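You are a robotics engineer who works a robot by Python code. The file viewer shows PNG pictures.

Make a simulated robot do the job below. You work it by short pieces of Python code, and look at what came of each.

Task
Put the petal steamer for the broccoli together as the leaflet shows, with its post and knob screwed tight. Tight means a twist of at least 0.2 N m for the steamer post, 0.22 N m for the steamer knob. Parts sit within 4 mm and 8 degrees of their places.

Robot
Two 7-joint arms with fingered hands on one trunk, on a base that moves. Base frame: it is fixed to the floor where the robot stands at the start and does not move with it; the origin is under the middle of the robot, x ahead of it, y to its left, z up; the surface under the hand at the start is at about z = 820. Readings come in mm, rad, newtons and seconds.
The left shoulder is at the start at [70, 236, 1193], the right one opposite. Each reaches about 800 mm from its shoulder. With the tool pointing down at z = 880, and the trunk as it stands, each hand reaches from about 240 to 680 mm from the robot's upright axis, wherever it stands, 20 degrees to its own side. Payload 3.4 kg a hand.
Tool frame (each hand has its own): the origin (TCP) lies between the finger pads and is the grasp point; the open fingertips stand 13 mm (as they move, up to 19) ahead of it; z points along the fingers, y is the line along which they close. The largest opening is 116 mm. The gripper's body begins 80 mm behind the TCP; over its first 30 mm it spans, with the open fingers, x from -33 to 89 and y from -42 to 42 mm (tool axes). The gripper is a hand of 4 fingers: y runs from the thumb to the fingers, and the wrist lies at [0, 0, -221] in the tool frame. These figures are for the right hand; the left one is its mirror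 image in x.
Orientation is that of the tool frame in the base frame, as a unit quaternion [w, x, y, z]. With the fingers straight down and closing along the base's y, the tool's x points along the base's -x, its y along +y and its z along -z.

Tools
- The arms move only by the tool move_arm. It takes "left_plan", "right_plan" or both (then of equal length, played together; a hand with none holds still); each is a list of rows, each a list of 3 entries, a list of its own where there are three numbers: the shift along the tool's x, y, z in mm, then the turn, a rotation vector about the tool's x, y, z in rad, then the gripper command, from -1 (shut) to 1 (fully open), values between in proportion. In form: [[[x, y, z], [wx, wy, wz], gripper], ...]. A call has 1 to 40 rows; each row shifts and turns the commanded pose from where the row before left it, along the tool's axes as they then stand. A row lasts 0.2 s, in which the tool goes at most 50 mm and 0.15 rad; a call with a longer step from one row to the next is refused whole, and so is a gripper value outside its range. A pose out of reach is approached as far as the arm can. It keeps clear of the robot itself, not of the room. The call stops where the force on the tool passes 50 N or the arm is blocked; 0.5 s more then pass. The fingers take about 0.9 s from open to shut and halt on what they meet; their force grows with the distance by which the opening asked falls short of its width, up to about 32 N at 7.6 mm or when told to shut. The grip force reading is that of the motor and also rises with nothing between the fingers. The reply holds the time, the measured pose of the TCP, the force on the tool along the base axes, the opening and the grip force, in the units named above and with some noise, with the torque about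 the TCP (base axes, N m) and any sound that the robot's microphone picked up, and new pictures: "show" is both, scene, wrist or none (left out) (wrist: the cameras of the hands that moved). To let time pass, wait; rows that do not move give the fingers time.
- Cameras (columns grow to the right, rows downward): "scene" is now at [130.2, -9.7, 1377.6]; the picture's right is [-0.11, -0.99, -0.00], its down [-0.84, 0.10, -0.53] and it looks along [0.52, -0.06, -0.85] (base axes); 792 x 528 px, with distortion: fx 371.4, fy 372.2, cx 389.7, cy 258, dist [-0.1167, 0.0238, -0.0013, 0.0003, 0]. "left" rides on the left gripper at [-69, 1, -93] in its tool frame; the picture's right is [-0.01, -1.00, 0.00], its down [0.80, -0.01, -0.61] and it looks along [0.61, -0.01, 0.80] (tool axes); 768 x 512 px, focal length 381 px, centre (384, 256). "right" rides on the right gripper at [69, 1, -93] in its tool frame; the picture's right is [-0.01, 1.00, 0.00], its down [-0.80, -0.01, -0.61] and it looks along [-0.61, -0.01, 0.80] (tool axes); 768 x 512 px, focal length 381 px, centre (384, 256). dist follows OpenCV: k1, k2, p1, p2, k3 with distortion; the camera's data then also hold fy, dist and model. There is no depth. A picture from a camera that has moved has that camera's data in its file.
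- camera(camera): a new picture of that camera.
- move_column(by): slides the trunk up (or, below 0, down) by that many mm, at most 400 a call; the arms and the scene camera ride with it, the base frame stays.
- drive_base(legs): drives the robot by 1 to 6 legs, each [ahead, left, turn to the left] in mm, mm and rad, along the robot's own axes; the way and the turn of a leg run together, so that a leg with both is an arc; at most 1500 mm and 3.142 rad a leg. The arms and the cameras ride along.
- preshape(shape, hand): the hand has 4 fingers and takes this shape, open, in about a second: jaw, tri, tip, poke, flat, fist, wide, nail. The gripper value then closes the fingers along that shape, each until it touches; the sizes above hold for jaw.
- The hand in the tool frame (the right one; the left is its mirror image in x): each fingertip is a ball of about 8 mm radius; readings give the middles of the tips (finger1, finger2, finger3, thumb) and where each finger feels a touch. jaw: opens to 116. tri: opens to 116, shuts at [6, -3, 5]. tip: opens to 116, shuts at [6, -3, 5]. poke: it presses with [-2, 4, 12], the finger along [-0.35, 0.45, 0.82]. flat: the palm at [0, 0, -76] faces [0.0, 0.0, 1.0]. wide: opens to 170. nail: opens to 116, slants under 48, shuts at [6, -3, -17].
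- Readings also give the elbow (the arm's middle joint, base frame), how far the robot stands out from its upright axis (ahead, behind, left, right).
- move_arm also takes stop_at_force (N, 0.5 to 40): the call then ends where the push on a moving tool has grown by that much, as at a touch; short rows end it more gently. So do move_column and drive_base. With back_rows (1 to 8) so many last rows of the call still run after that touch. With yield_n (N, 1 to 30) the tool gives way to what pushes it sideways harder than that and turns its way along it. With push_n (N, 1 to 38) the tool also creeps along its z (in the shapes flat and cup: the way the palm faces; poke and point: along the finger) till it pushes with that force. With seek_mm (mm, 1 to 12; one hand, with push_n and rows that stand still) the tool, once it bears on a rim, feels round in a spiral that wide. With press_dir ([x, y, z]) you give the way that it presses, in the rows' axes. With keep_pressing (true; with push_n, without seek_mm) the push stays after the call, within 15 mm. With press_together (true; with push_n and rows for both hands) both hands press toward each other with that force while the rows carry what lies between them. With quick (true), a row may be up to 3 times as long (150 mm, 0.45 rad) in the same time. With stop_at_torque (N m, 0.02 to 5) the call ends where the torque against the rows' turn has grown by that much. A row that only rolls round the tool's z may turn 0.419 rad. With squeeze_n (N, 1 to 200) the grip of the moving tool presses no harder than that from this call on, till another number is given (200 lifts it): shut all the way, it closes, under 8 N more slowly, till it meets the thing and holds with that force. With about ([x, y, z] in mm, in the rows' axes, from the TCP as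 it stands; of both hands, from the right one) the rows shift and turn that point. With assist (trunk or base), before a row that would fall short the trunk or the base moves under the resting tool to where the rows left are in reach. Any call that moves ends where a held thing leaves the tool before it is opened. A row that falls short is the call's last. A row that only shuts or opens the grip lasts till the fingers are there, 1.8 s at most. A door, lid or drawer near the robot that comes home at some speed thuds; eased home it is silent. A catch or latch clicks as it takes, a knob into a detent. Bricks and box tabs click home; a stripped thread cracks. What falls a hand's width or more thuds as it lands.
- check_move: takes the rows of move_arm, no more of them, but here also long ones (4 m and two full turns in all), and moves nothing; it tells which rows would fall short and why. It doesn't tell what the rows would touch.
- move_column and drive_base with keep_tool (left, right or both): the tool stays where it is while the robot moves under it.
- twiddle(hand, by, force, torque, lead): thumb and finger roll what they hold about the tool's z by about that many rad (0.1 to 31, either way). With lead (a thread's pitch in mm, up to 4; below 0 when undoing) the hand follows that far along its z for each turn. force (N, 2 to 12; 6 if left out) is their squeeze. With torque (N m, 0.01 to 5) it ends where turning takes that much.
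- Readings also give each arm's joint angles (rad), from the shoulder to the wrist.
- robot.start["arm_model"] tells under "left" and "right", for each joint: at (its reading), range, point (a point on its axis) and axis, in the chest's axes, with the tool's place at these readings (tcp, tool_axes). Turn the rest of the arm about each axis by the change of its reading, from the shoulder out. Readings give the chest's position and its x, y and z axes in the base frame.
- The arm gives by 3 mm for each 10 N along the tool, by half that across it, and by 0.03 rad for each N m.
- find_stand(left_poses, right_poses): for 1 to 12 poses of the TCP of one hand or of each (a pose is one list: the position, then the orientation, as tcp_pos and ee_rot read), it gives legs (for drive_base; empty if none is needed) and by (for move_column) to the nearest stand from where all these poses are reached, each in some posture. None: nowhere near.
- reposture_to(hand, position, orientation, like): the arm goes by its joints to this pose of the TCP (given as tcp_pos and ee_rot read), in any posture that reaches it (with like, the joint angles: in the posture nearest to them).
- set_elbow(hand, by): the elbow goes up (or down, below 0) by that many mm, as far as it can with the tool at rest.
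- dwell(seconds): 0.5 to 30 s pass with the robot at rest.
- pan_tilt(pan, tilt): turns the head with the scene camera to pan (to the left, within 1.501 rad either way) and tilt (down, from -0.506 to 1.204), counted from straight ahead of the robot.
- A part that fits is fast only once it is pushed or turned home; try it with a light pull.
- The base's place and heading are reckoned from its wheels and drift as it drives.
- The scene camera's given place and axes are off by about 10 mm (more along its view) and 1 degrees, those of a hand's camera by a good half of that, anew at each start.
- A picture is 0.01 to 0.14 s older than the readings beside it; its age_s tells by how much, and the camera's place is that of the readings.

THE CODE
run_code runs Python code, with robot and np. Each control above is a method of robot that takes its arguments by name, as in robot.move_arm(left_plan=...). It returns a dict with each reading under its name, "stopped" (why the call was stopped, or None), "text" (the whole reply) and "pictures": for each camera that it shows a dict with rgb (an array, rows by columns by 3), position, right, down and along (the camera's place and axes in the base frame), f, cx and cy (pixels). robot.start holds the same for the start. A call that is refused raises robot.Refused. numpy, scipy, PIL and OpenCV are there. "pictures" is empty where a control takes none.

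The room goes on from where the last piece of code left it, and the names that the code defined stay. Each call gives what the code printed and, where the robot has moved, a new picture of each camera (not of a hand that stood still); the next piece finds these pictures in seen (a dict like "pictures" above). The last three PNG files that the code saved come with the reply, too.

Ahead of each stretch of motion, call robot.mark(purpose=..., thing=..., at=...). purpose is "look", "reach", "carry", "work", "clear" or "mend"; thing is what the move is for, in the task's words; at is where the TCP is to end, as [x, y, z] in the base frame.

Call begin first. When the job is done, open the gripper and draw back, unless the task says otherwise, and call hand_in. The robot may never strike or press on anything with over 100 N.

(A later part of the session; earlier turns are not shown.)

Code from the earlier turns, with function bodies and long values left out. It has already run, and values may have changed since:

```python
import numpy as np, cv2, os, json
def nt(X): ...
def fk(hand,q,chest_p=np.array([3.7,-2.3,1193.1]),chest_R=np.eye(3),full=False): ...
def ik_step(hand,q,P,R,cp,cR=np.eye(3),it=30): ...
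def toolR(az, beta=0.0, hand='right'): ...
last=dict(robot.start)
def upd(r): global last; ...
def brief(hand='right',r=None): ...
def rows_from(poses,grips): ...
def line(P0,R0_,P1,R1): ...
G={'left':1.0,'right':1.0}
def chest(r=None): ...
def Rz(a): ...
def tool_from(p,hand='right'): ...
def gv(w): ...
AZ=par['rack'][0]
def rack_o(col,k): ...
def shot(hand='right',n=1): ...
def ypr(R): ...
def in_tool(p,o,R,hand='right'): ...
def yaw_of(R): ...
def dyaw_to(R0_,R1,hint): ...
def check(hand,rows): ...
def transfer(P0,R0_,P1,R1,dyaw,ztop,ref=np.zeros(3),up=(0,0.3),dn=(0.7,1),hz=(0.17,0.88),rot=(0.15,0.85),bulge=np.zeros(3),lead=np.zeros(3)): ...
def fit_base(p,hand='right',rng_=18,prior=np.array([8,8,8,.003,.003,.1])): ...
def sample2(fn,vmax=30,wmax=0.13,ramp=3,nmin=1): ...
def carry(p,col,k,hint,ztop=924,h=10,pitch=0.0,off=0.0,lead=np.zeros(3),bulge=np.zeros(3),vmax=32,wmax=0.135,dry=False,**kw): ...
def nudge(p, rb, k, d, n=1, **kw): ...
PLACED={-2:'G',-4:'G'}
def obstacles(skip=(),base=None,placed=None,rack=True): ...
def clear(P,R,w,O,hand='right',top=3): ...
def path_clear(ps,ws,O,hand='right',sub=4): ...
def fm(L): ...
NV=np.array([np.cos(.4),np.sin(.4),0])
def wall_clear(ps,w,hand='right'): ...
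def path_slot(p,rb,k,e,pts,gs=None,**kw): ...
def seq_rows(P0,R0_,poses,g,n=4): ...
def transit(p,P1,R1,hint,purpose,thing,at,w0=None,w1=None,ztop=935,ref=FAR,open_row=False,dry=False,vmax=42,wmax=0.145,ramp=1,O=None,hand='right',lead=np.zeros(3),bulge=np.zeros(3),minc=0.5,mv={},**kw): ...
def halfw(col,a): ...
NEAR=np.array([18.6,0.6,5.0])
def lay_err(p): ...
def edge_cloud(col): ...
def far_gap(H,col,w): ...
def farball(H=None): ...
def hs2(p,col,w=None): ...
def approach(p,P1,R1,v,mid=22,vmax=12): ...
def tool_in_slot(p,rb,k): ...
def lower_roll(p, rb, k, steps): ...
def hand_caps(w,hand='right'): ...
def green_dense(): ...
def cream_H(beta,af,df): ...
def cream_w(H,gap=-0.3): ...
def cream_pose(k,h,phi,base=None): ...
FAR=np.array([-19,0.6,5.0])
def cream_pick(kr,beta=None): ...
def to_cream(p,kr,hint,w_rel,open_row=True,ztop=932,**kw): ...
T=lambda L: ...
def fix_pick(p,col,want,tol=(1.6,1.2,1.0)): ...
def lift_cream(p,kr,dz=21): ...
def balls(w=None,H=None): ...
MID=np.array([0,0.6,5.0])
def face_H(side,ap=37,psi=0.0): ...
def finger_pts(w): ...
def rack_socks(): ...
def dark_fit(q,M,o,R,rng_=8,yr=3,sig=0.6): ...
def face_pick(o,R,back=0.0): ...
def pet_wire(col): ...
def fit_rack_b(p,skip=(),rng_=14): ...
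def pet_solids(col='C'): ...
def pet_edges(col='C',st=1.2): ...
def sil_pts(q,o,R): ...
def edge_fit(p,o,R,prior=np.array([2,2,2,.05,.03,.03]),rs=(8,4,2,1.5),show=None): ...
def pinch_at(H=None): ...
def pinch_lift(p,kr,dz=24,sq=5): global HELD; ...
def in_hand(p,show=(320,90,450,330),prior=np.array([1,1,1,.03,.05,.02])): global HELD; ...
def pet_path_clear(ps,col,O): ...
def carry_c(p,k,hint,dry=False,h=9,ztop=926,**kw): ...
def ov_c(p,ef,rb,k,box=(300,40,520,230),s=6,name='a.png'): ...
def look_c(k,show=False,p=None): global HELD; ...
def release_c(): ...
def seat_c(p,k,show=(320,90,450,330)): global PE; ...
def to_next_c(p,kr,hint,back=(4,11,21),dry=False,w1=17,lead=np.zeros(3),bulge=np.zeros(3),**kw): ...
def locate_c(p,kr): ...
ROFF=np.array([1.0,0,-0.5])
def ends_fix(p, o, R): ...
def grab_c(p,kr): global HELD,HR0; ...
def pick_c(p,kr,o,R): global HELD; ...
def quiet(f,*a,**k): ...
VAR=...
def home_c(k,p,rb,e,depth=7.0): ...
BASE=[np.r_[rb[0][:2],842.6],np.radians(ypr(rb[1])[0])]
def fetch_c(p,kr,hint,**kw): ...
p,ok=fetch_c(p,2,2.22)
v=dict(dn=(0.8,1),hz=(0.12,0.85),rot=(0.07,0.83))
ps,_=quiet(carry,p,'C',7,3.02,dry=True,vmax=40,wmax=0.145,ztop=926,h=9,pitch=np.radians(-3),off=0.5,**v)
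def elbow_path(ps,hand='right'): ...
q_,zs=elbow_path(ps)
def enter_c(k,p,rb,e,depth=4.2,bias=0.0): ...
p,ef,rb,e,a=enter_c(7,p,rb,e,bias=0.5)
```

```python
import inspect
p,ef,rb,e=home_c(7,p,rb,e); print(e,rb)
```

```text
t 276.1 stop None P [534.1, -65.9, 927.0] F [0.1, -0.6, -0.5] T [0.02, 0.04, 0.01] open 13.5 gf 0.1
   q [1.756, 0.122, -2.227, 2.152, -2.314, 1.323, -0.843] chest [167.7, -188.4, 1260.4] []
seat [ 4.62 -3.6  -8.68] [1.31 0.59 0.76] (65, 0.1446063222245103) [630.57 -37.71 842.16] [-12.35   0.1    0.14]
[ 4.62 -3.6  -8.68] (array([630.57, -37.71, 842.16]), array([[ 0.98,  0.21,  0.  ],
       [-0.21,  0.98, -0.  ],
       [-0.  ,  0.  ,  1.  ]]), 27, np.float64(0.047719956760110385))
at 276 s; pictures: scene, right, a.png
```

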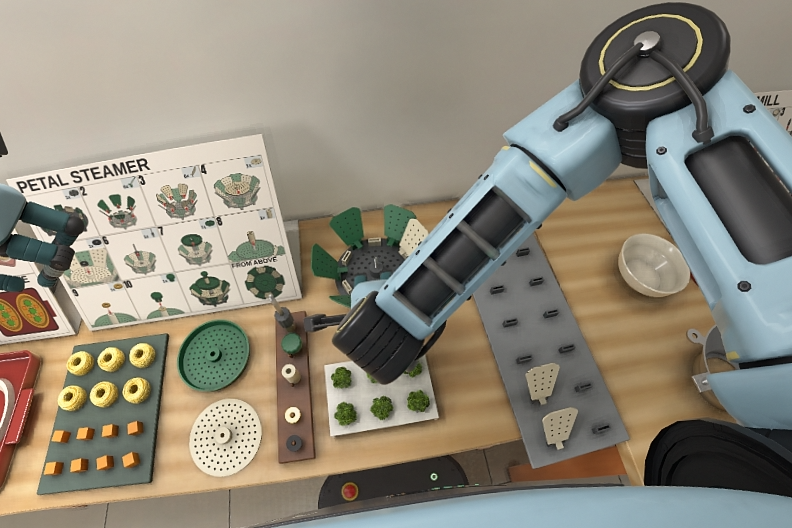

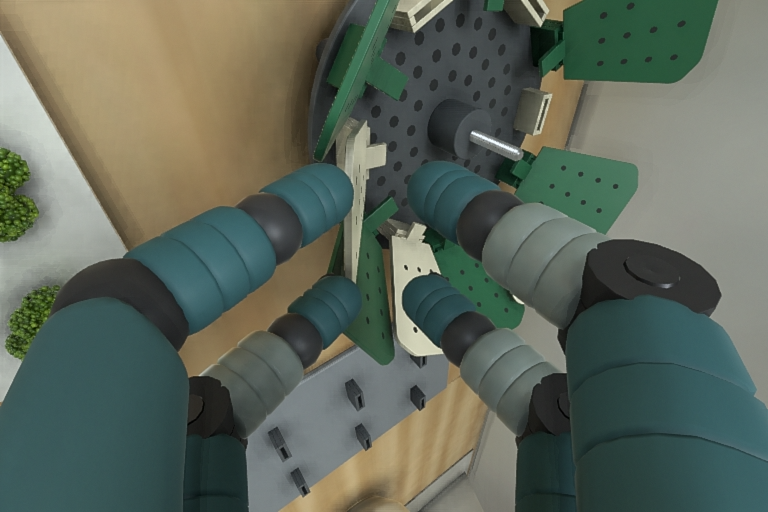

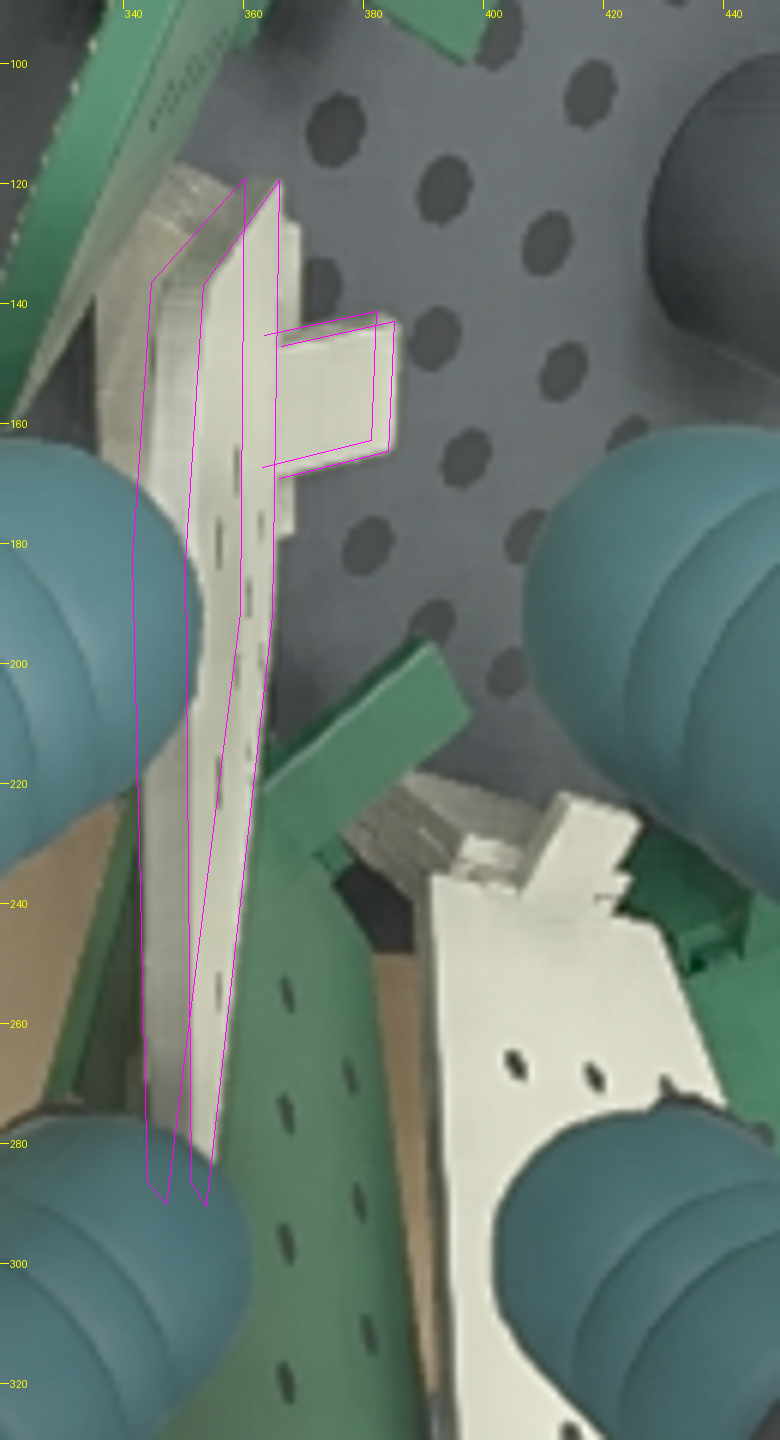

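```python
PLACED[7]='C'; BASE[0]=np.array([rb[0][0],rb[0][1],842.6]); BASE[1]=np.radians(ypr(rb[1])[0]); print(BASE)
print(NEAR,FAR,MID)
print(robot.start['arm_model']['right'])
```

```text
[array([630.57, -37.71, 842.6 ]), np.float64(-0.21555810335547865)]
[18.6  0.6  5. ] [-19.    0.6   5. ] [0.  0.6 5. ]
{'at': [-0.32725, 2.19161, 0.55152, 2.0738, 2.15339, -1.41703, -0.8402], 'range': [[-1.15192, 2.96706], [-0.40143, 2.56563], [-2.56563, 2.56563], [0.03491, 2.51327], [-2.86234, 2.86234], [-2.00713, 2.00713], [-3.00197, 3.00197]], 'point': [[66.7, -168.4, 0.4], [66.7, -235.3, 0.4], [81.9, -302.0, 45.7], [144.5, -449.0, 155.1], [233.7, -401.2, 156.3], [385.8, -265.2, 125.3], [386.1, -265.2, 70.3]], 'axis': [[0.0, -1.0, 0.0006], [-0.9478, 0.0002, 0.3188], [0.1854, -0.8131, 0.5518], [-0.2757, 0.496, 0.8234], [0.737, 0.659, -0.1502], [0.667, -0.745, 0.0039], [0.0049, -0.0008, -1.0]], 'slides': [False, False, False, False, False, False, False], 'tcp': [386.9, -265.3, -96.2], 'tool_axes': [[-1.0, 0.0004, -0.0049], [0.0004, 1.0, -0.0008], [0.0049, -0.0008, -1.0]]}
at 276 s; pictures: none, as the robot has not moved
```

```python
P0,R0_=tool_from(p); print(P0,R0_, np.degrees(yaw_of(R0_)))
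def Rdown(psi):
    x=np.array([np.cos(psi),np.sin(psi),0]); z=np.array([0,0,-1.]); return np.c_[x,np.cross(z,x),z]
H=BASE[0]+[0,0,14.0]
for w in (22,34): print(w,finger_pts(w))
cp,cR=chest(); q0=np.array(last['right_joint angles'])
O=obstacles()
for psi in range(0,360,30):
    R=Rdown(np.radians(psi)); P=H-R@np.array([19,0,5.0]); print(psi,clear(P,R,34,O),wall_clear([(P,R)],34))
```

```text
[533.51 -67.99 926.03] [[-0.35  0.76  0.54]
 [ 0.94  0.3   0.18]
 [-0.02  0.57 -0.82]] -68.52089698365914
22 (array([19.,  5.]), array([ 29.45, -12.05]), array([ 44.35, -40.4 ]), array([ 28., -85.]))
34 (array([25.,  5.]), array([ 34.28, -12.71]), array([ 47.48, -41.89]), array([ 28., -85.]))
0 [(np.float64(0.8), 'P-4', 'f2.tip'), (np.float64(5.2), 'P7', 'f2.tip'), (np.float64(6.2), 'sock', 'f3.tip')] 96.7
30 [(np.float64(-0.8), 'P6', 'f3.tip'), (np.float64(0.7), 'P9', 'f2.tip'), (np.float64(5.4), 'P-4', 'f2.tip')] 98.3
60 [(np.float64(-1.0), 'P7', 'f3.tip'), (np.float64(0.8), 'P-2', 'f2.tip'), (np.float64(5.2), 'P9', 'f2.tip')] 100.0
90 [(np.float64(-0.8), 'P-4', 'f3.tip'), (np.float64(0.7), 'P11', 'f2.tip'), (np.float64(5.4), 'P-2', 'f2.tip')] 115.2
120 [(np.float64(-1.0), 'P9', 'f3.tip'), (np.float64(0.8), 'P0', 'f2.tip'), (np.float64(5.2), 'P11', 'f2.tip')] 107.1
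150 [(np.float64(-0.8), 'P-2', 'f3.tip'), (np.float64(5.4), 'P0', 'f2.tip'), (np.float64(6.8), 'sock', 'f2.tip')] 98.1
180 [(np.float64(-1.0), 'P11', 'f3.tip'), (np.float64(0.8), 'P2', 'f2.tip'), (np.float64(6.2), 'sock', 'f3.tip')] 98.4
210 [(np.float64(-0.8), 'P0', 'f3.tip'), (np.float64(5.4), 'P2', 'f2.tip'), (np.float64(6.8), 'sock', 'f2.tip')] 97.0
240 [(np.float64(0.8), 'P4', 'f2.tip'), (np.float64(6.2), 'sock', 'f3.tip'), (np.float64(8.9), 'P2', 'f3.tip')] 100.0
270 [(np.float64(-0.8), 'P2', 'f3.tip'), (np.float64(5.4), 'P4', 'f2.tip'), (np.float64(6.8), 'sock', 'f2.tip')] 100.4
300 [(np.float64(0.8), 'P6', 'f2.tip'), (np.float64(6.2), 'sock', 'f3.tip'), (np.float64(8.9), 'P4', 'f3.tip')] 111.8
330 [(np.float64(-0.8), 'P4', 'f3.tip'), (np.float64(0.7), 'P7', 'f2.tip'), (np.float64(5.4), 'P6', 'f2.tip')] 108.7
at 276 s; pictures: none, as the robot has not moved
```

```python
H=BASE[0]+[0,0,15.0]; PIN=np.array([19,0,5.0])
for psi in range(60,200,5):
    R=Rdown(np.radians(psi)); P=H-R@PIN; print(psi,fm(clear(P,R,29,O)))
for psi0 in (110,):
  for sg in (1,-1):
    q_=q0.copy(); f=line(P0,R0_,H-Rdown(np.radians(psi0))@PIN,Rdown(np.radians(psi0)))
    for s in np.linspace(0,1,10): q_,err=ik_step('right',q_,*f(s),cp,cR)
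    for d in range(0,200,20):
        R=Rdown(np.radians(psi0+sg*d)); q_,err=ik_step('right',q_,H-R@PIN,R,cp,cR); print(psi0+sg*d,q_.round(2),round(err,4))
P1,R1=face_pick(rack_o('C',1)+ROFF,Rz(AZ)); print(P1,R1,np.degrees(np.arctan2(R1[1,0],R1[0,0])))
```

```text
60 [(1.0, 'P7', 'f3.tip'), (3.2, 'P-2', 'f2.tip'), (4.4, 'P9', 'f2.tip')]
65 [(1.3, 'P-2', 'f2.tip'), (2.9, 'P7', 'f3.tip'), (4.7, 'P-4', 'f3.tip')]
70 [(0.7, 'P-2', 'f2.tip'), (2.3, 'P-4', 'f3.tip'), (5.7, 'P7', 'f3.tip')]
75 [(0.6, 'P-2', 'f2.tip'), (0.9, 'P-4', 'f3.tip'), (8.9, 'P7', 'f3.mid')]
80 [(0.6, 'P-4', 'f3.tip'), (0.9, 'P-2', 'f2.tip'), (9.1, 'P11', 'f2.mid')]
85 [(0.7, 'P-4', 'f3.tip'), (2.2, 'P-2', 'f2.tip'), (5.9, 'P11', 'f2.tip')]
90 [(1.2, 'P-4', 'f3.tip'), (3.0, 'P11', 'f2.tip'), (4.5, 'P-2', 'f2.tip')]
95 [(1.1, 'P11', 'f2.tip'), (3.0, 'P-4', 'f3.tip'), (4.5, 'P9', 'f3.tip')]
100 [(0.5, 'P11', 'f2.tip'), (2.2, 'P9', 'f3.tip'), (5.8, 'P-4', 'f3.tip')]
105 [(0.4, 'P11', 'f2.tip'), (0.7, 'P9', 'f3.tip'), (7.4, 'sock', 'f2.tip')]
110 [(0.4, 'P9', 'f3.tip'), (0.7, 'P11', 'f2.tip'), (7.4, 'sock', 'f3.tip')]
115 [(0.5, 'P9', 'f3.tip'), (2.0, 'P11', 'f2.tip'), (6.0, 'P0', 'f2.tip')]
120 [(1.0, 'P9', 'f3.tip'), (3.2, 'P0', 'f2.tip'), (4.4, 'P11', 'f2.tip')]
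125 [(1.3, 'P0', 'f2.tip'), (2.9, 'P9', 'f3.tip'), (4.7, 'P-2', 'f3.tip')]
130 [(0.7, 'P0', 'f2.tip'), (2.3, 'P-2', 'f3.tip'), (5.7, 'P9', 'f3.tip')]
135 [(0.6, 'P0', 'f2.tip'), (0.9, 'P-2', 'f3.tip'), (8.9, 'P9', 'f3.mid')]
140 [(0.6, 'P-2', 'f3.tip'), (0.9, 'P0', 'f2.tip'), (12.0, 'P9', 'f3.mid')]
145 [(0.7, 'P-2', 'f3.tip'), (2.2, 'P0', 'f2.tip'), (9.9, 'sock', 'f2.tip')]
150 [(1.2, 'P-2', 'f3.tip'), (4.5, 'P0', 'f2.tip'), (7.4, 'P11', 'f3.tip')]
155 [(3.0, 'P-2', 'f3.tip'), (4.5, 'P11', 'f3.tip'), (7.4, 'P0', 'f2.tip')]
160 [(2.2, 'P11', 'f3.tip'), (5.8, 'P-2', 'f3.tip'), (7.5, 'sock', 'f2.tip')]
165 [(0.7, 'P11', 'f3.tip'), (7.4, 'sock', 'f2.tip'), (9.0, 'P-2', 'f3.mid')]
170 [(0.4, 'P11', 'f3.tip'), (7.4, 'sock', 'f3.tip'), (9.2, 'P2', 'f2.mid')]
175 [(0.5, 'P11', 'f3.tip'), (6.0, 'P2', 'f2.tip'), (7.5, 'sock', 'f3.tip')]
180 [(1.0, 'P11', 'f3.tip'), (3.2, 'P2', 'f2.tip'), (7.6, 'P0', 'f3.tip')]
185 [(1.3, 'P2', 'f2.tip'), (2.9, 'P11', 'f3.tip'), (4.7, 'P0', 'f3.tip')]
190 [(0.7, 'P2', 'f2.tip'), (2.3, 'P0', 'f3.tip'), (5.7, 'P11', 'f3.tip')]
195 [(0.6, 'P2', 'f2.tip'), (0.9, 'P0', 'f3.tip'), (8.9, 'P11', 'f3.mid')]
110 [ 1.55  0.23 -2.13  1.34 -1.45  1.02 -2.01] 0.0001
130 [ 1.53  0.22 -2.1   1.3  -1.46  1.04 -2.39] 0.0001
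150 [ 1.51  0.21 -2.08  1.26 -1.46  1.06 -2.76] 0.0001
170 [ 1.42  0.22 -1.95  1.23 -1.57  1.14 -3.  ] 0.1121
190 [ 1.32  0.29 -1.78  1.21 -1.71  1.24 -3.  ] 0.4735
210 [ 1.32  0.29 -1.78  1.2  -1.71  1.24 -3.  ] 0.7642
230 [ 1.32  0.29 -1.78  1.19 -1.71  1.24 -3.  ] 1.0876
250 [ 1.32  0.29 -1.78  1.2  -1.71  1.24 -3.  ] 1.4147
270 [ 1.32  0.29 -1.78  1.23 -1.71  1.24 -3.  ] 1.7455
290 [ 1.32  0.29 -1.78  1.27 -1.71  1.24 -3.  ] 2.085
110 [ 1.55  0.23 -2.13  1.34 -1.45  1.02 -2.01] 0.0001
90 [ 1.57  0.23 -2.15  1.37 -1.45  1.   -1.64] 0.0001
70 [ 1.58  0.22 -2.17  1.4  -1.44  0.99 -1.27] 0.0001
50 [ 1.6   0.2  -2.19  1.4  -1.42  0.97 -0.9 ] 0.0001
30 [ 1.61  0.17 -2.21  1.4  -1.4   0.96 -0.54] 0.0001
10 [ 1.62  0.14 -2.22  1.38 -1.37  0.95 -0.19] 0.0001
-10 [ 1.63  0.11 -2.24  1.35 -1.33  0.94  0.14] 0.0
-30 [ 1.63  0.07 -2.27  1.31 -1.29  0.93  0.47] 0.0
-50 [ 1.64  0.04 -2.29  1.27 -1.24  0.92  0.78] 0.0
-70 [ 1.65  0.01 -2.32  1.23 -1.18  0.91  1.09] 0.0
[ 495.74 -334.23  894.1 ] [[ 0.42 -0.75 -0.51]
 [-0.91 -0.34 -0.24]
 [ 0.    0.57 -0.82]] -65.43418717494856
at 276 s; pictures: none, as the robot has not moved
```

```python
def leave_to(p,P1,R1,hint,purpose,thing,at,w1,back=(4,11,21),ztop=932,ref=MID,dry=False,lead=np.zeros(3),bulge=np.zeros(3),minc=1.5,bvec=None,**kw):
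    P0,R0_=tool_from(p); bvec=-R0_[:,2]+[0,0,0.25] if bvec is None else bvec
    pre=[(P0,R0_)]+[(P0+d*bvec,R0_) for d in back]
    fn=transfer(pre[-1][0],R0_,P1,R1,dyaw_to(R0_,R1,hint),ztop,ref,lead=lead,bulge=bulge,**{**dict(up=(0,0.2),dn=(0.6,1),hz=(0.02,0.7),rot=(0.02,0.7)),**kw})
    ps=pre+sample2(fn,vmax=36,wmax=0.145,ramp=1)[1:]; w0=(G['right']+1)*58; n=len(ps)-1; k=len(back)+1; ws=[w0]*k+[w1]*(n-k)
    rows=rows_from(ps,[gv(w) for w in ws]); pc=fm(path_clear(ps[len(back):],ws[len(back):],obstacles(),sub=2)); wc=wall_clear(ps,w1); print(n,'rows',pc,'wall',wc); t=check('right',rows)
    if dry or 'fall short' in t or wc<8 or (pc and pc[0][0]<minc): print(t); return None
    robot.mark(purpose=purpose,thing=thing,at=np.round(at,1).tolist()); G['right']=gv(w1)
    upd(robot.move_arm(right_plan=rows)); brief(); shot(); return shot(n=3)
PSI0=np.radians(119); RH=toolR(PSI0+np.pi,np.radians(8)); PH=BASE[0]+[0,0,15]-RH@PIN
print(fm(clear(PH,RH,29,O)),fm(clear(PH,RH,22,O)))
leave_to(p,PH+[0,0,17],RH,0.1,"reach","steamer base",PH,29,ztop=946,dry=True)
```

```text
[(3.3, 'P9', 'f3.tip'), (4.3, 'P11', 'f2.tip'), (6.4, 'P0', 'f2.tip')] [(4.4, 'P11', 'f2.tip'), (5.9, 'P9', 'f3.tip'), (7.2, 'P-2', 'f3.tip')]
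11 rows [(11.6, 'stud', 'f1.tip', 7.0), (12.7, 'P11', 'f2.nail', 8.0), (13.0, 'P9', 'f3.nail', 8.0), (15.1, 'P7', 'th.nail', 1.5), (16.2, 'P0', 'f2.tip', 8.0)] wall 109.7
every row is in reach
right fingertips at the last pose, as now bent (base frame): [[644.0, -29.0, 877.0], [663.0, -62.0, 882.0], [638.0, -76.0, 882.0], [620.0, -44.0, 878.0]]
at 276 s; pictures: scene
```

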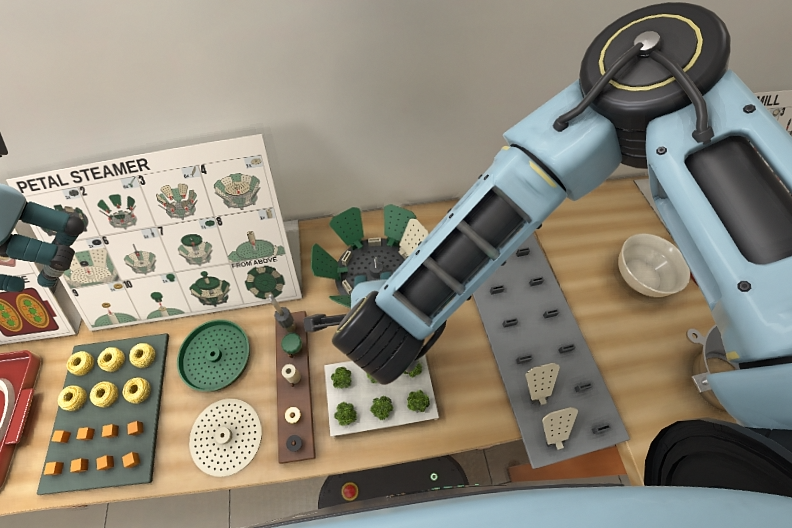

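```python
p=leave_to(p,PH+[0,0,17],RH,0.1,"reach","steamer base",PH,29,ztop=946)
rb=fit_base(p); print(rb[0],ypr(rb[1]),rb[2:]); P0,R0_=tool_from(p); print('pinch-hub',P0+R0_@PIN-rb[0])
print({k:v for k,v in last.items() if 'finger' in k or 'tip' in k})
```

```text
11 rows [(11.6, 'stud', 'f1.tip', 7.0), (12.7, 'P11', 'f2.nail', 8.0), (13.0, 'P9', 'f3.nail', 8.0), (15.1, 'P7', 'th.nail', 1.5), (16.2, 'P0', 'f2.tip', 8.0)] wall 109.7
t 279.0 stop None P [639.0, -50.6, 881.8] F [-0.7, 0.6, 0.4] T [-0.01, -0.01, 0.0] open 30.2 gf 0.0
   q [1.593, 0.14, -2.121, 1.323, -1.485, 1.164, -2.087] chest [168.1, -188.3, 1259.9] []
[632.15 -36.33 842.54] [-12.45  -0.09   0.11] (30, np.float64(0.1007253905063155))
pinch-hub [-1.24  0.12 31.11]
{'left_fingertips': [[-18.9, 17.2, -17.3], [18.7, 17.9, -17.4], [18.5, -18.5, -17.8], [-19.2, -18.2, -16.9]], 'right_fingertips': [[18.8, 21.9, 4.5], [-18.8, 22.6, 4.8], [-19.5, -21.9, 4.7], [17.4, -22.9, 4.4]]}
at 279 s; pictures: scene, right
```

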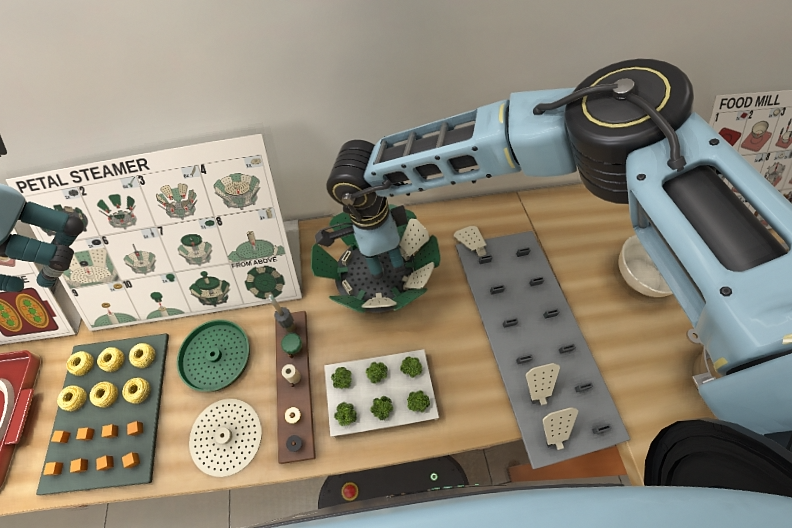

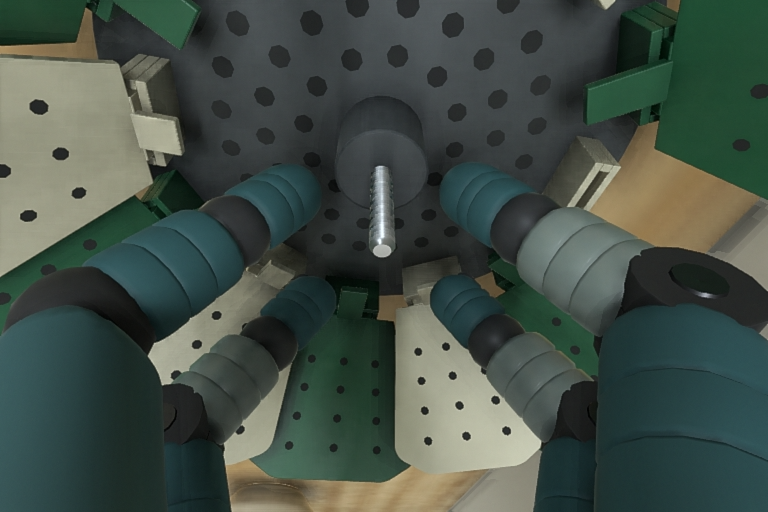

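```python
BASE[0]=np.array([rb[0][0],rb[0][1],842.6]); BASE[1]=np.radians(ypr(rb[1])[0]); p_hub0=p
PINr=np.array([18.2,-0.4,4.5])
v=R0_.T@(rb[0]+[0,0,14.5]-(P0+R0_@PINr)); print(v)
robot.mark(purpose="reach",thing="steamer base",at=(P0+R0_@v).round(1).tolist())
upd(robot.move_arm(right_plan=[[(v*.6).tolist(),[0,0,0],G['right']],[(v*.4).tolist(),[0,0,0],G['right']],[[0,0,0],[0,0,0],G['right']],[[0,0,0],[0,0,0],-1.0]],squeeze_n=10)); G['right']=-1.0; brief()
shot(); p=shot(n=2); rb=fit_base(p); P0,R0_=tool_from(p); print(rb[0],ypr(rb[1]),rb[2:]); print('hub in tool',R0_.T@(rb[0]+[0,0,14.5]-P0),last['right_fingertips'])
```

```text
[ 2.43  1.34 17.05]
t 281.1 stop None P [641.4, -52.6, 866.1] F [0.4, 0.5, 0.0] T [-0.03, 0.01, -0.01] open 18.5 gf 0.7
   q [1.557, 0.127, -2.133, 1.285, -1.501, 1.141, -2.098] chest [168.1, -188.3, 1259.9] []
[631.91 -36.65 843.23] [-12.47  -0.09   0.05] (26, np.float64(0.1019100354801294))
hub in tool [20.32 -0.    5.24] [[18.2, 19.9, 5.2], [-19.3, 8.6, 4.6], [-18.5, -7.9, 5.6], [18.1, -22.3, 5.0]]
at 281 s; pictures: scene, right
```

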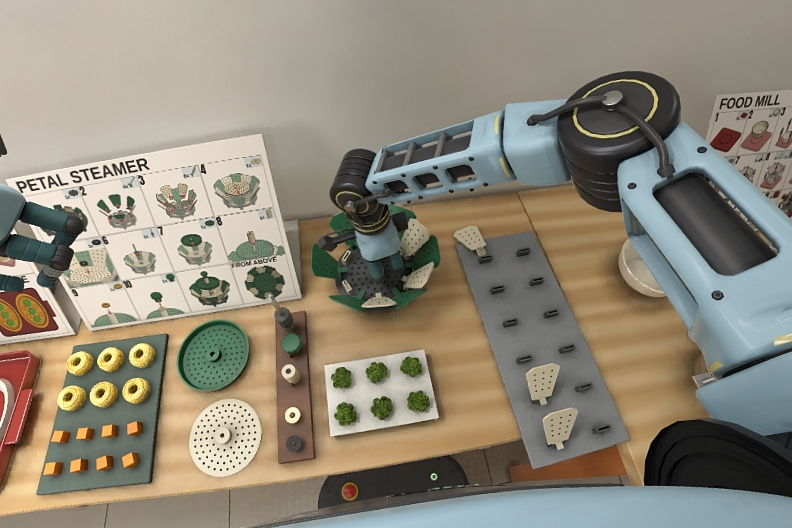

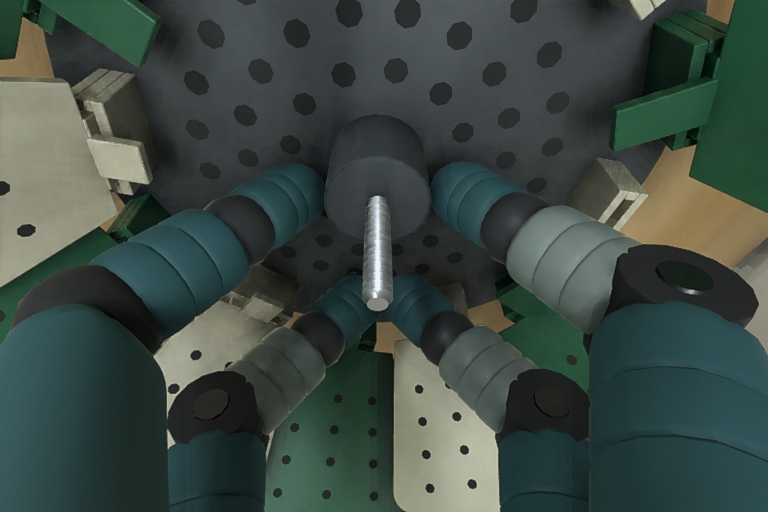

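```python
print(last['text']); r=robot.camera(camera='right'); print(r['text'])
```

```text
t: 281.1
left_tcp_pos: [383.3, 247.6, 1141.1]
left_ee_rot: [0.0, -0.195, 0.981, -0.001]
left_contact_force: [0.0, 0.6, 0.6]
left_mean force: [-0.12, -0.11, 0.03]
left_ft_torque: [0.02, -0.02, 0.0]
left_opening: 19.6
left_grasp_force: 0.0
left_shape: nail
left_fingertips: [[-18.9, 17.2, -17.3], [18.7, 17.9, -17.4], [18.5, -18.5, -17.8], [-19.2, -18.2, -16.9]]
left_joint angles: [1.763, 1.424, -1.412, 2.157, -1.349, 1.845, -0.805]
left_elbow: [98.7, 325.3, 1277.5]
right_tcp_pos: [641.4, -52.6, 866.1]
right_ee_rot: [0.061, 0.506, 0.86, -0.031]
right_contact_force: [0.4, 0.5, 0.0]
right_mean force: [-0.07, 0.24, 0.18]
right_ft_torque: [-0.03, 0.01, -0.01]
right_opening: 18.5
right_grasp_force: 0.7
right_shape: tip
right_fingertips: [[18.2, 19.9, 5.2], [-19.3, 8.6, 4.6], [-18.5, -7.9, 5.6], [18.1, -22.3, 5.0]]
right_joint angles: [1.557, 0.127, -2.133, 1.285, -1.501, 1.141, -2.098]
right_elbow: [576.2, -288.5, 1239.4]
right joints allow a turn about the tool's z of: [5.236, -0.873]
trunk travel left (down, up): [-767.0, 173.0]
robot x, y, heading: [168.5, -193.4, 0.394]
stands out: [548.0, 263.0, 570.0, 319.0]
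chest position: [168.1, -188.3, 1259.9]
chest axes: [[0.9245, 0.3813, -0.0026], [-0.3813, 0.9245, -0.0013], [0.0019, 0.0022, 1.0]]
head pan, tilt: [-0.152, 0.998]
taken
at 281 s; pictures: none, as the robot has not moved
```

```python
robot.mark(purpose="work",thing="steamer base",at=P0.round(1).tolist())
upd(robot.move_arm(right_plan=[[[0,0,0],[0,0,0],-1.0]]*2,squeeze_n=10)); brief(); print(last['right_fingertips'])
```

```text
t 282.3 stop None P [641.4, -52.6, 865.9] F [-0.2, 0.3, -0.8] T [-0.05, -0.03, 0.0] open 14.7 gf 9.6
   q [1.557, 0.126, -2.133, 1.285, -1.501, 1.141, -2.098] chest [168.4, -188.1, 1257.3] ['right_touch: [[18.8, 12.0, 4.3], -, -, [18.1, -13.6, 4.4]]']
[[18.7, 16.7, 3.6], [-19.8, 4.5, 4.0], [-19.0, -6.1, 4.9], [17.8, -18.3, 4.1]]
at 282 s; pictures: scene
```

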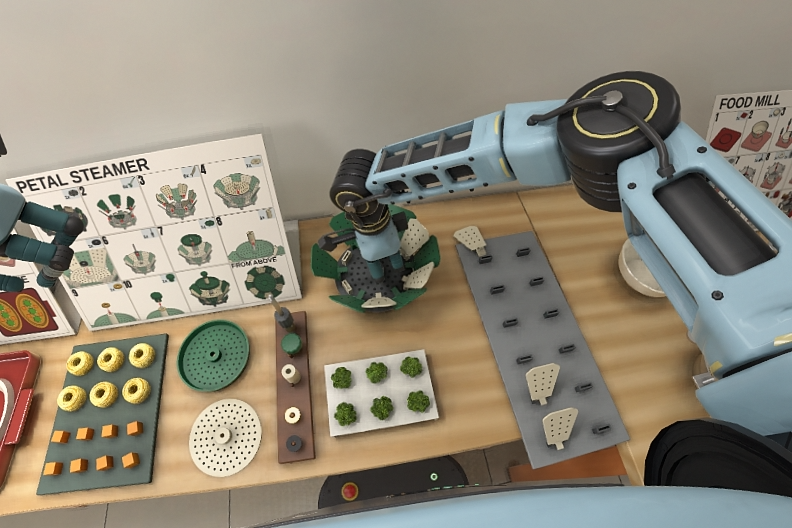

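```python
p=shot(n=2); rb=fit_base(p); P0,R0_=tool_from(p); C=rb[0].copy(); print(R0_.T@(C+[0,0,14.5]-P0))
fn=lambda s:(C+Rz(-np.pi*s)@(P0-C)+[0,0,0.6*min(1,s*8)],Rz(-np.pi*s)@R0_)
ps=sample2(fn,vmax=30,wmax=0.145,ramp=2); rows=rows_from(ps,[-1.0]*len(ps)); print(len(rows),wall_clear(ps,26),elbow_path(ps)[0]); t=check('right',rows); print(t)
if 'fall short' not in t:
    robot.mark(purpose="work",thing="steamer base",at=ps[-1][0].round(1).tolist())
    upd(robot.move_arm(right_plan=rows)); brief(); shot(); p=shot(n=3)
    PLACED={(k+6)%12:c for k,c in PLACED.items()}
    rb=fit_base(p); print(rb[0],ypr(rb[1]),rb[2:]); print(PLACED)
```

```text
[20.33 -0.05  5.02]
24 81.4 [ 1.61  0.16 -2.21  1.31 -1.22  0.86  0.88]
every row is in reach
right fingertips at the last pose, as now bent (base frame): [[617.0, -41.0, 860.0], [609.0, -2.0, 866.0], [619.0, 3.0, 865.0], [648.0, -23.0, 860.0]]
t 288.3 stop None P [621.4, -16.0, 866.4] F [-0.2, -0.2, -0.9] T [0.05, 0.03, -0.02] open 14.1 gf 10.1
   q [1.602, 0.154, -2.21, 1.304, -1.227, 0.862, 0.887] chest [168.7, -188.1, 1260.6] ['right_touch: [[18.9, 11.9, 3.9], -, -, [18.7, -14.5, 3.5]]']
[631.28 -34.16 842.81] [-11.84   0.06  -0.44] (26, np.float64(0.12901448995329923))
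{4: 'G', 2: 'G', 0: 'G', 10: 'G', 8: 'G', 6: 'G', 5: 'C', 3: 'C', 1: 'C'}
at 288 s; pictures: scene, right
```

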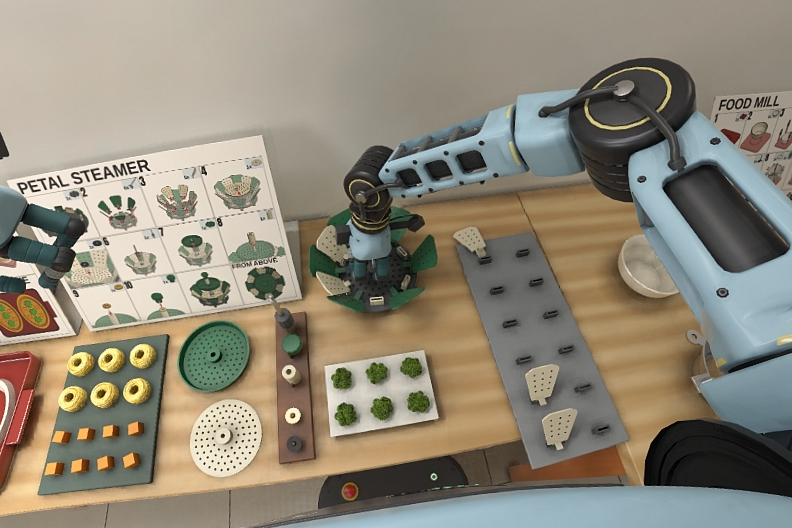

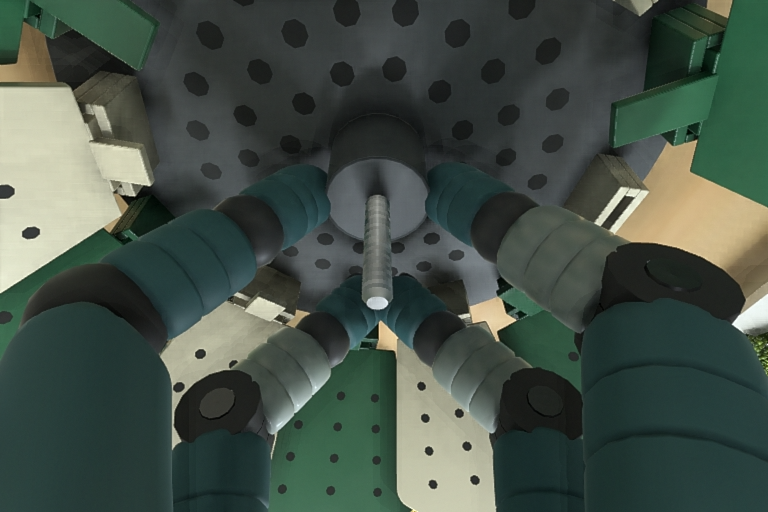

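```python
BASE[0]=np.array([rb[0][0],rb[0][1],842.6]); BASE[1]=np.radians(ypr(rb[1])[0]); p_hub1=p
kr=1; P1,R1=face_pick(rack_o('C',kr)+ROFF,Rz(AZ)); Ph=P1-19*R1[:,2]+[0,0,2]
P0,R0_=tool_from(p); print(fm(clear(P0,R0_,32,obstacles())))
pre=[(P0,R0_),(P0,R0_),(P0,R0_)]+[(P0+[0,0,d],R0_) for d in (6,18,38)]
fn=transfer(pre[-1][0],R0_,Ph,R1,dyaw_to(R0_,R1,0),950,MID,up=(0,0.25),dn=(0.75,1),hz=(0.08,0.9),rot=(0.15,0.88))
ps=pre+sample2(fn,vmax=42,wmax=0.145,ramp=0)[1:]; n=len(ps)-1; ws=[32]*8+[17]*(n-8)
rows=rows_from(ps,[gv(w) for w in ws]); pc=fm(path_clear(ps[4:],ws[4:],obstacles(),sub=2)); wc=wall_clear(ps,17); t=check('right',rows); print(n,pc,wc,t,elbow_path(ps)[0])
```

```text
[(1.4, 'P3', 'f3.tip'), (3.0, 'P5', 'f2.tip'), (5.9, 'P6', 'f2.tip')]
15 [(11.3, 'C1', 'f3.tip', 11.0), (13.0, 'stud', 'f1.tip', 0.5), (13.1, 'P3', 'f3.nail', 0.0), (13.8, 'P5', 'f2.nail', 0.0), (16.7, 'P6', 'f2.nail', 0.0)] 110.6 every row is in reach
right fingertips at the last pose, as now bent (base frame): [[500.0, -353.0, 919.0], [493.0, -315.0, 912.0], [501.0, -311.0, 905.0], [526.0, -340.0, 899.0]] [ 1.86  0.93 -2.48  2.01 -1.19  1.27  0.76]
at 288 s; pictures: scene
```

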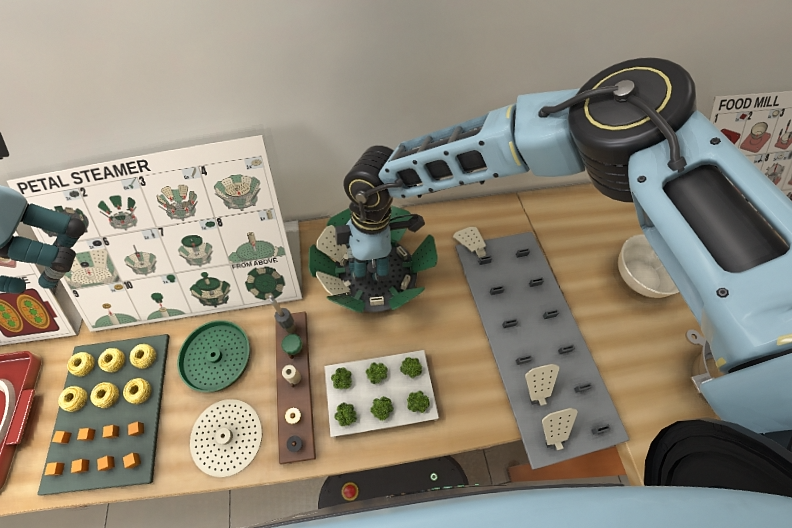

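```python
robot.mark(purpose="reach",thing="cream petal",at=P1.round(1).tolist()); G['right']=gv(17)
upd(robot.move_arm(right_plan=rows[1:])); brief(); shot(); p=shot(n=3)
def measure_c(p,kr):
    o,R=locate_c(p,kr); ef=edge_fit(p,o,R,prior=np.array([.7,2,3,.005,.01,.01]),rs=(12,5,2,1.5)); o_,R_=ends_fix(p,*ef[:2]); o_=(o_+ef[0])/2
    print('petal',o_-rack_o('C',kr),ypr(ef[1]),ef[2:],pinch_at(in_tool(p,o_,R_)))
    return o_,R,(ef[2]>=50 and np.linalg.norm(o_-rack_o('C',kr))<=7)
o_,R_,ok=measure_c(p,kr); print(ok)
```

```text
t 293.1 stop None P [508.1, -330.6, 912.5] F [-0.7, 0.3, 1.0] T [0.02, 0.01, -0.02] open 17.2 gf 0.1
   q [1.63, 1.047, -2.192, 2.018, -1.314, 1.429, 0.819] chest [168.7, -189.2, 1259.7] []
   ends fix [-0.75  0.15]
petal [ 2.01 -2.94 -0.26] [24.09 -0.17  0.03] (82, 0.22911730935845387) [59.17  1.19 -1.56]
True
at 293 s; pictures: scene, right
```

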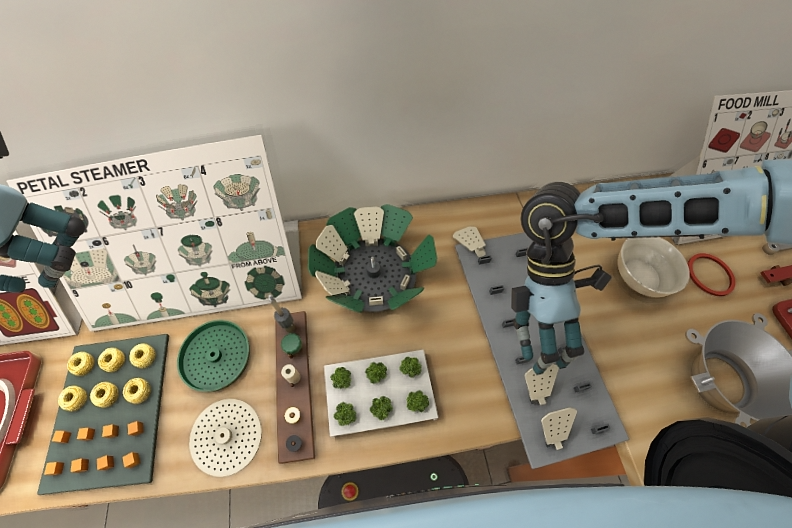

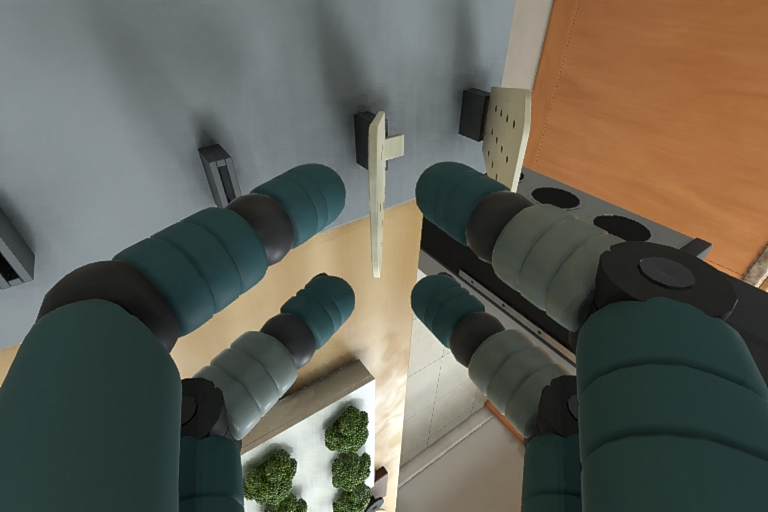

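```python
p,ok=pick_c(p,kr,o_,Rz(np.radians(ypr(R_)[0]))); print(ok,VAR)
KW11=dict(lead=-15*NV,dn=(0.72,1),hz=(0.15,0.8),rot=(0.1,0.78))
if ok: carry_c(p,11,-1.17,dry=True,**KW11)
```

```text
t 294.3 stop None P [496.0, -335.9, 894.6] F [-1.3, -0.4, -0.4] T [-0.01, 0.01, 0.0] open 17.2 gf 0.0
   q [1.525, 1.072, -2.138, 2.025, -1.384, 1.415, 0.834] chest [168.4, -189.7, 1260.3] []
   ends fix [-0.54  0.17]
pinch a,s,d [38.63  0.39 -1.53]
t 296.6 stop None P [495.6, -336.1, 919.8] F [-0.1, 0.2, -0.1] T [0.02, 0.05, 0.0] open 0.6 gf 5.1
   q [1.574, 1.117, -2.114, 2.086, -1.361, 1.473, 0.857] chest [168.3, -189.8, 1260.4] ['right_touch: [[19.3, 0.9, 4.3], [-19.1, 1.2, 5.3], [-19.2, -1.7, 5.3], [17.5, -1.6, 4.1]]']
in hand: pinch [38.11  1.39  0.71] rot [ 0.79 -0.26 -0.7 ] tip [  0.11 -10.39  75.31] ypr [23.81 -2.83  0.7 ] (103, 0.30264357890087185)
   ends fix [ 0.74 -0.36]
in hand: pinch [37.34  1.99  0.73] rot [ 1.09 -0.28 -0.9 ] tip [  0.29 -10.39  74.56] ypr [23.62 -2.85  1.02] (100, 0.28528165628449725)
True [{'dn': (0.75, 1), 'hz': (0.15, 0.82), 'rot': (0.08, 0.86)}, {'dn': (0.75, 1), 'hz': (0.15, 0.82), 'rot': (0.08, 0.92)}, {'dn': (0.72, 1), 'hz': (0.1, 0.7), 'rot': (0.08, 0.85)}, {'dn': (0.72, 1), 'hz': (0.15, 0.8), 'rot': (0.08, 0.85), 'bulge': array([-27.63, -11.68,  -0.  ])}]
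14 rows
every row is in reach
right fingertips at the last pose, as now bent (base frame): [[688.0, -105.0, 936.0], [712.0, -76.0, 934.0], [722.0, -84.0, 926.0], [698.0, -112.0, 927.0]]
[(12.5, 'P0', 'f3.tip', 14.0), (15.0, 'P10', 'th.tip', 14.0), (51.1, 'P1', 'f2.nail', 14.0), (51.4, 'C0', 'f1.nail', 0.0), (65.2, 'sock', 'f3.nail', 14.0)] [(9.1, 'sock', 14), (13.2, 'C0', 1.7), (14.5, 'P0', 14), (14.5, 'P10', 14)] wall 12.2
every row is in reach
right fingertips at the last pose, as now bent (base frame): [[688.0, -105.0, 918.0], [712.0, -76.0, 916.0], [722.0, -84.0, 908.0], [698.0, -112.0, 909.0]]
at 297 s; pictures: scene, right, a.png
```

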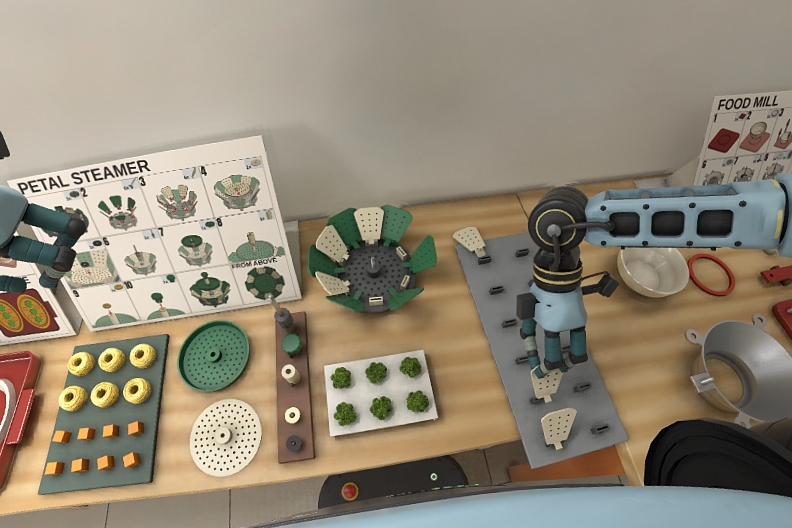

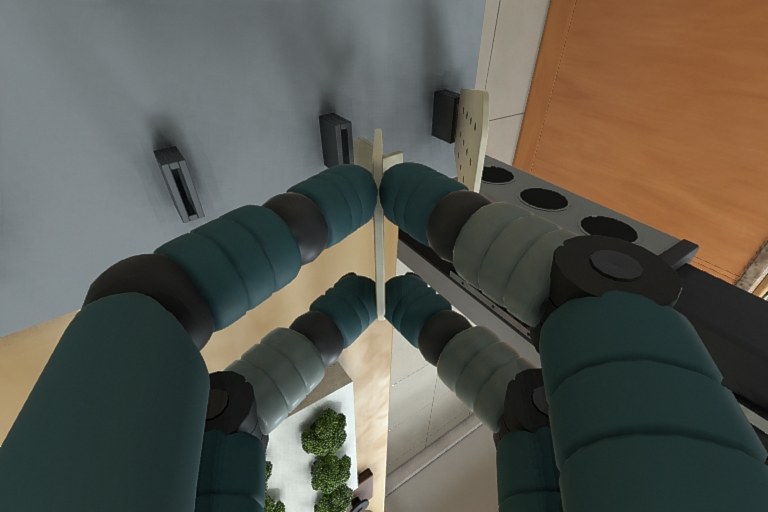

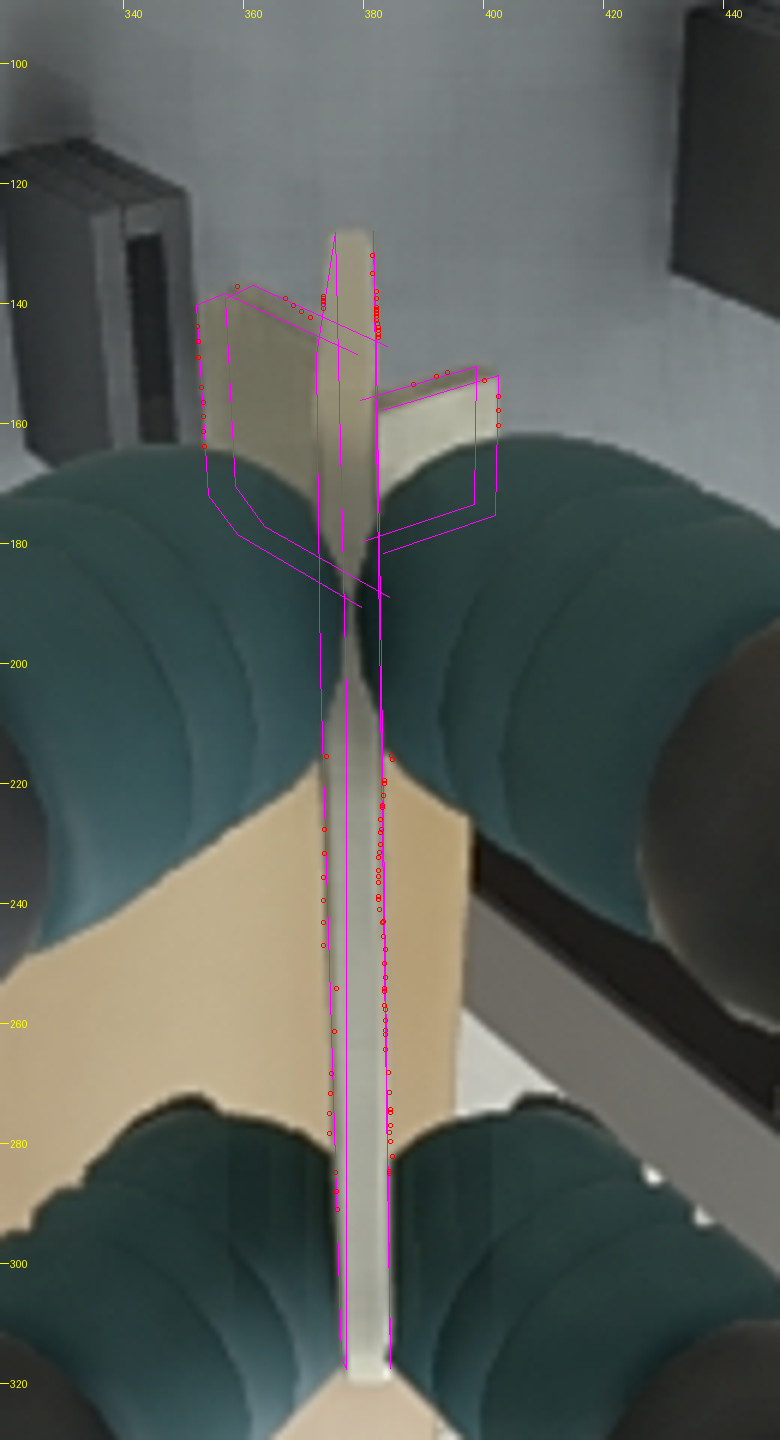

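```python
p_=carry_c(p,11,-1.17,**KW11)
if p_ is not None:
    p=p_; p,ef,rb,e,a=look_c(11,p=p,show=True)
```

```text
14 rows
every row is in reach
right fingertips at the last pose, as now bent (base frame): [[688.0, -105.0, 936.0], [712.0, -76.0, 934.0], [722.0, -84.0, 926.0], [698.0, -112.0, 927.0]]
[(12.5, 'P0', 'f3.tip', 14.0), (15.0, 'P10', 'th.tip', 14.0), (51.1, 'P1', 'f2.nail', 14.0), (51.4, 'C0', 'f1.nail', 0.0), (65.2, 'sock', 'f3.nail', 14.0)] [(9.1, 'sock', 14), (13.2, 'C0', 1.7), (14.5, 'P0', 14), (14.5, 'P10', 14)] wall 12.2
t 300.5 stop None P [709.7, -98.6, 936.4] F [0.1, -0.3, -0.2] T [-0.02, 0.01, -0.01] open 0.7 gf 5.3
   q [1.447, 0.45, -1.876, 0.908, -0.806, 1.307, 1.363] chest [170.0, -188.5, 1260.9] ['right_touch: [[18.2, 1.8, 4.0], [-18.6, 0.8, 5.5], [-17.9, -1.0, 4.4], [18.4, -1.8, 3.9]]']
in hand: pinch [37.36  1.97  0.88] rot [ 1.24 -0.9  -0.46] tip [  0.36 -11.    74.45] ypr [-41.14  -3.38   0.05] (40, 0.25359450365989195)
   tip-slot [4.87 2.32 9.73] ypr [ 0.64 -3.39  0.27] 33
at 301 s; pictures: scene, right, a.png
```

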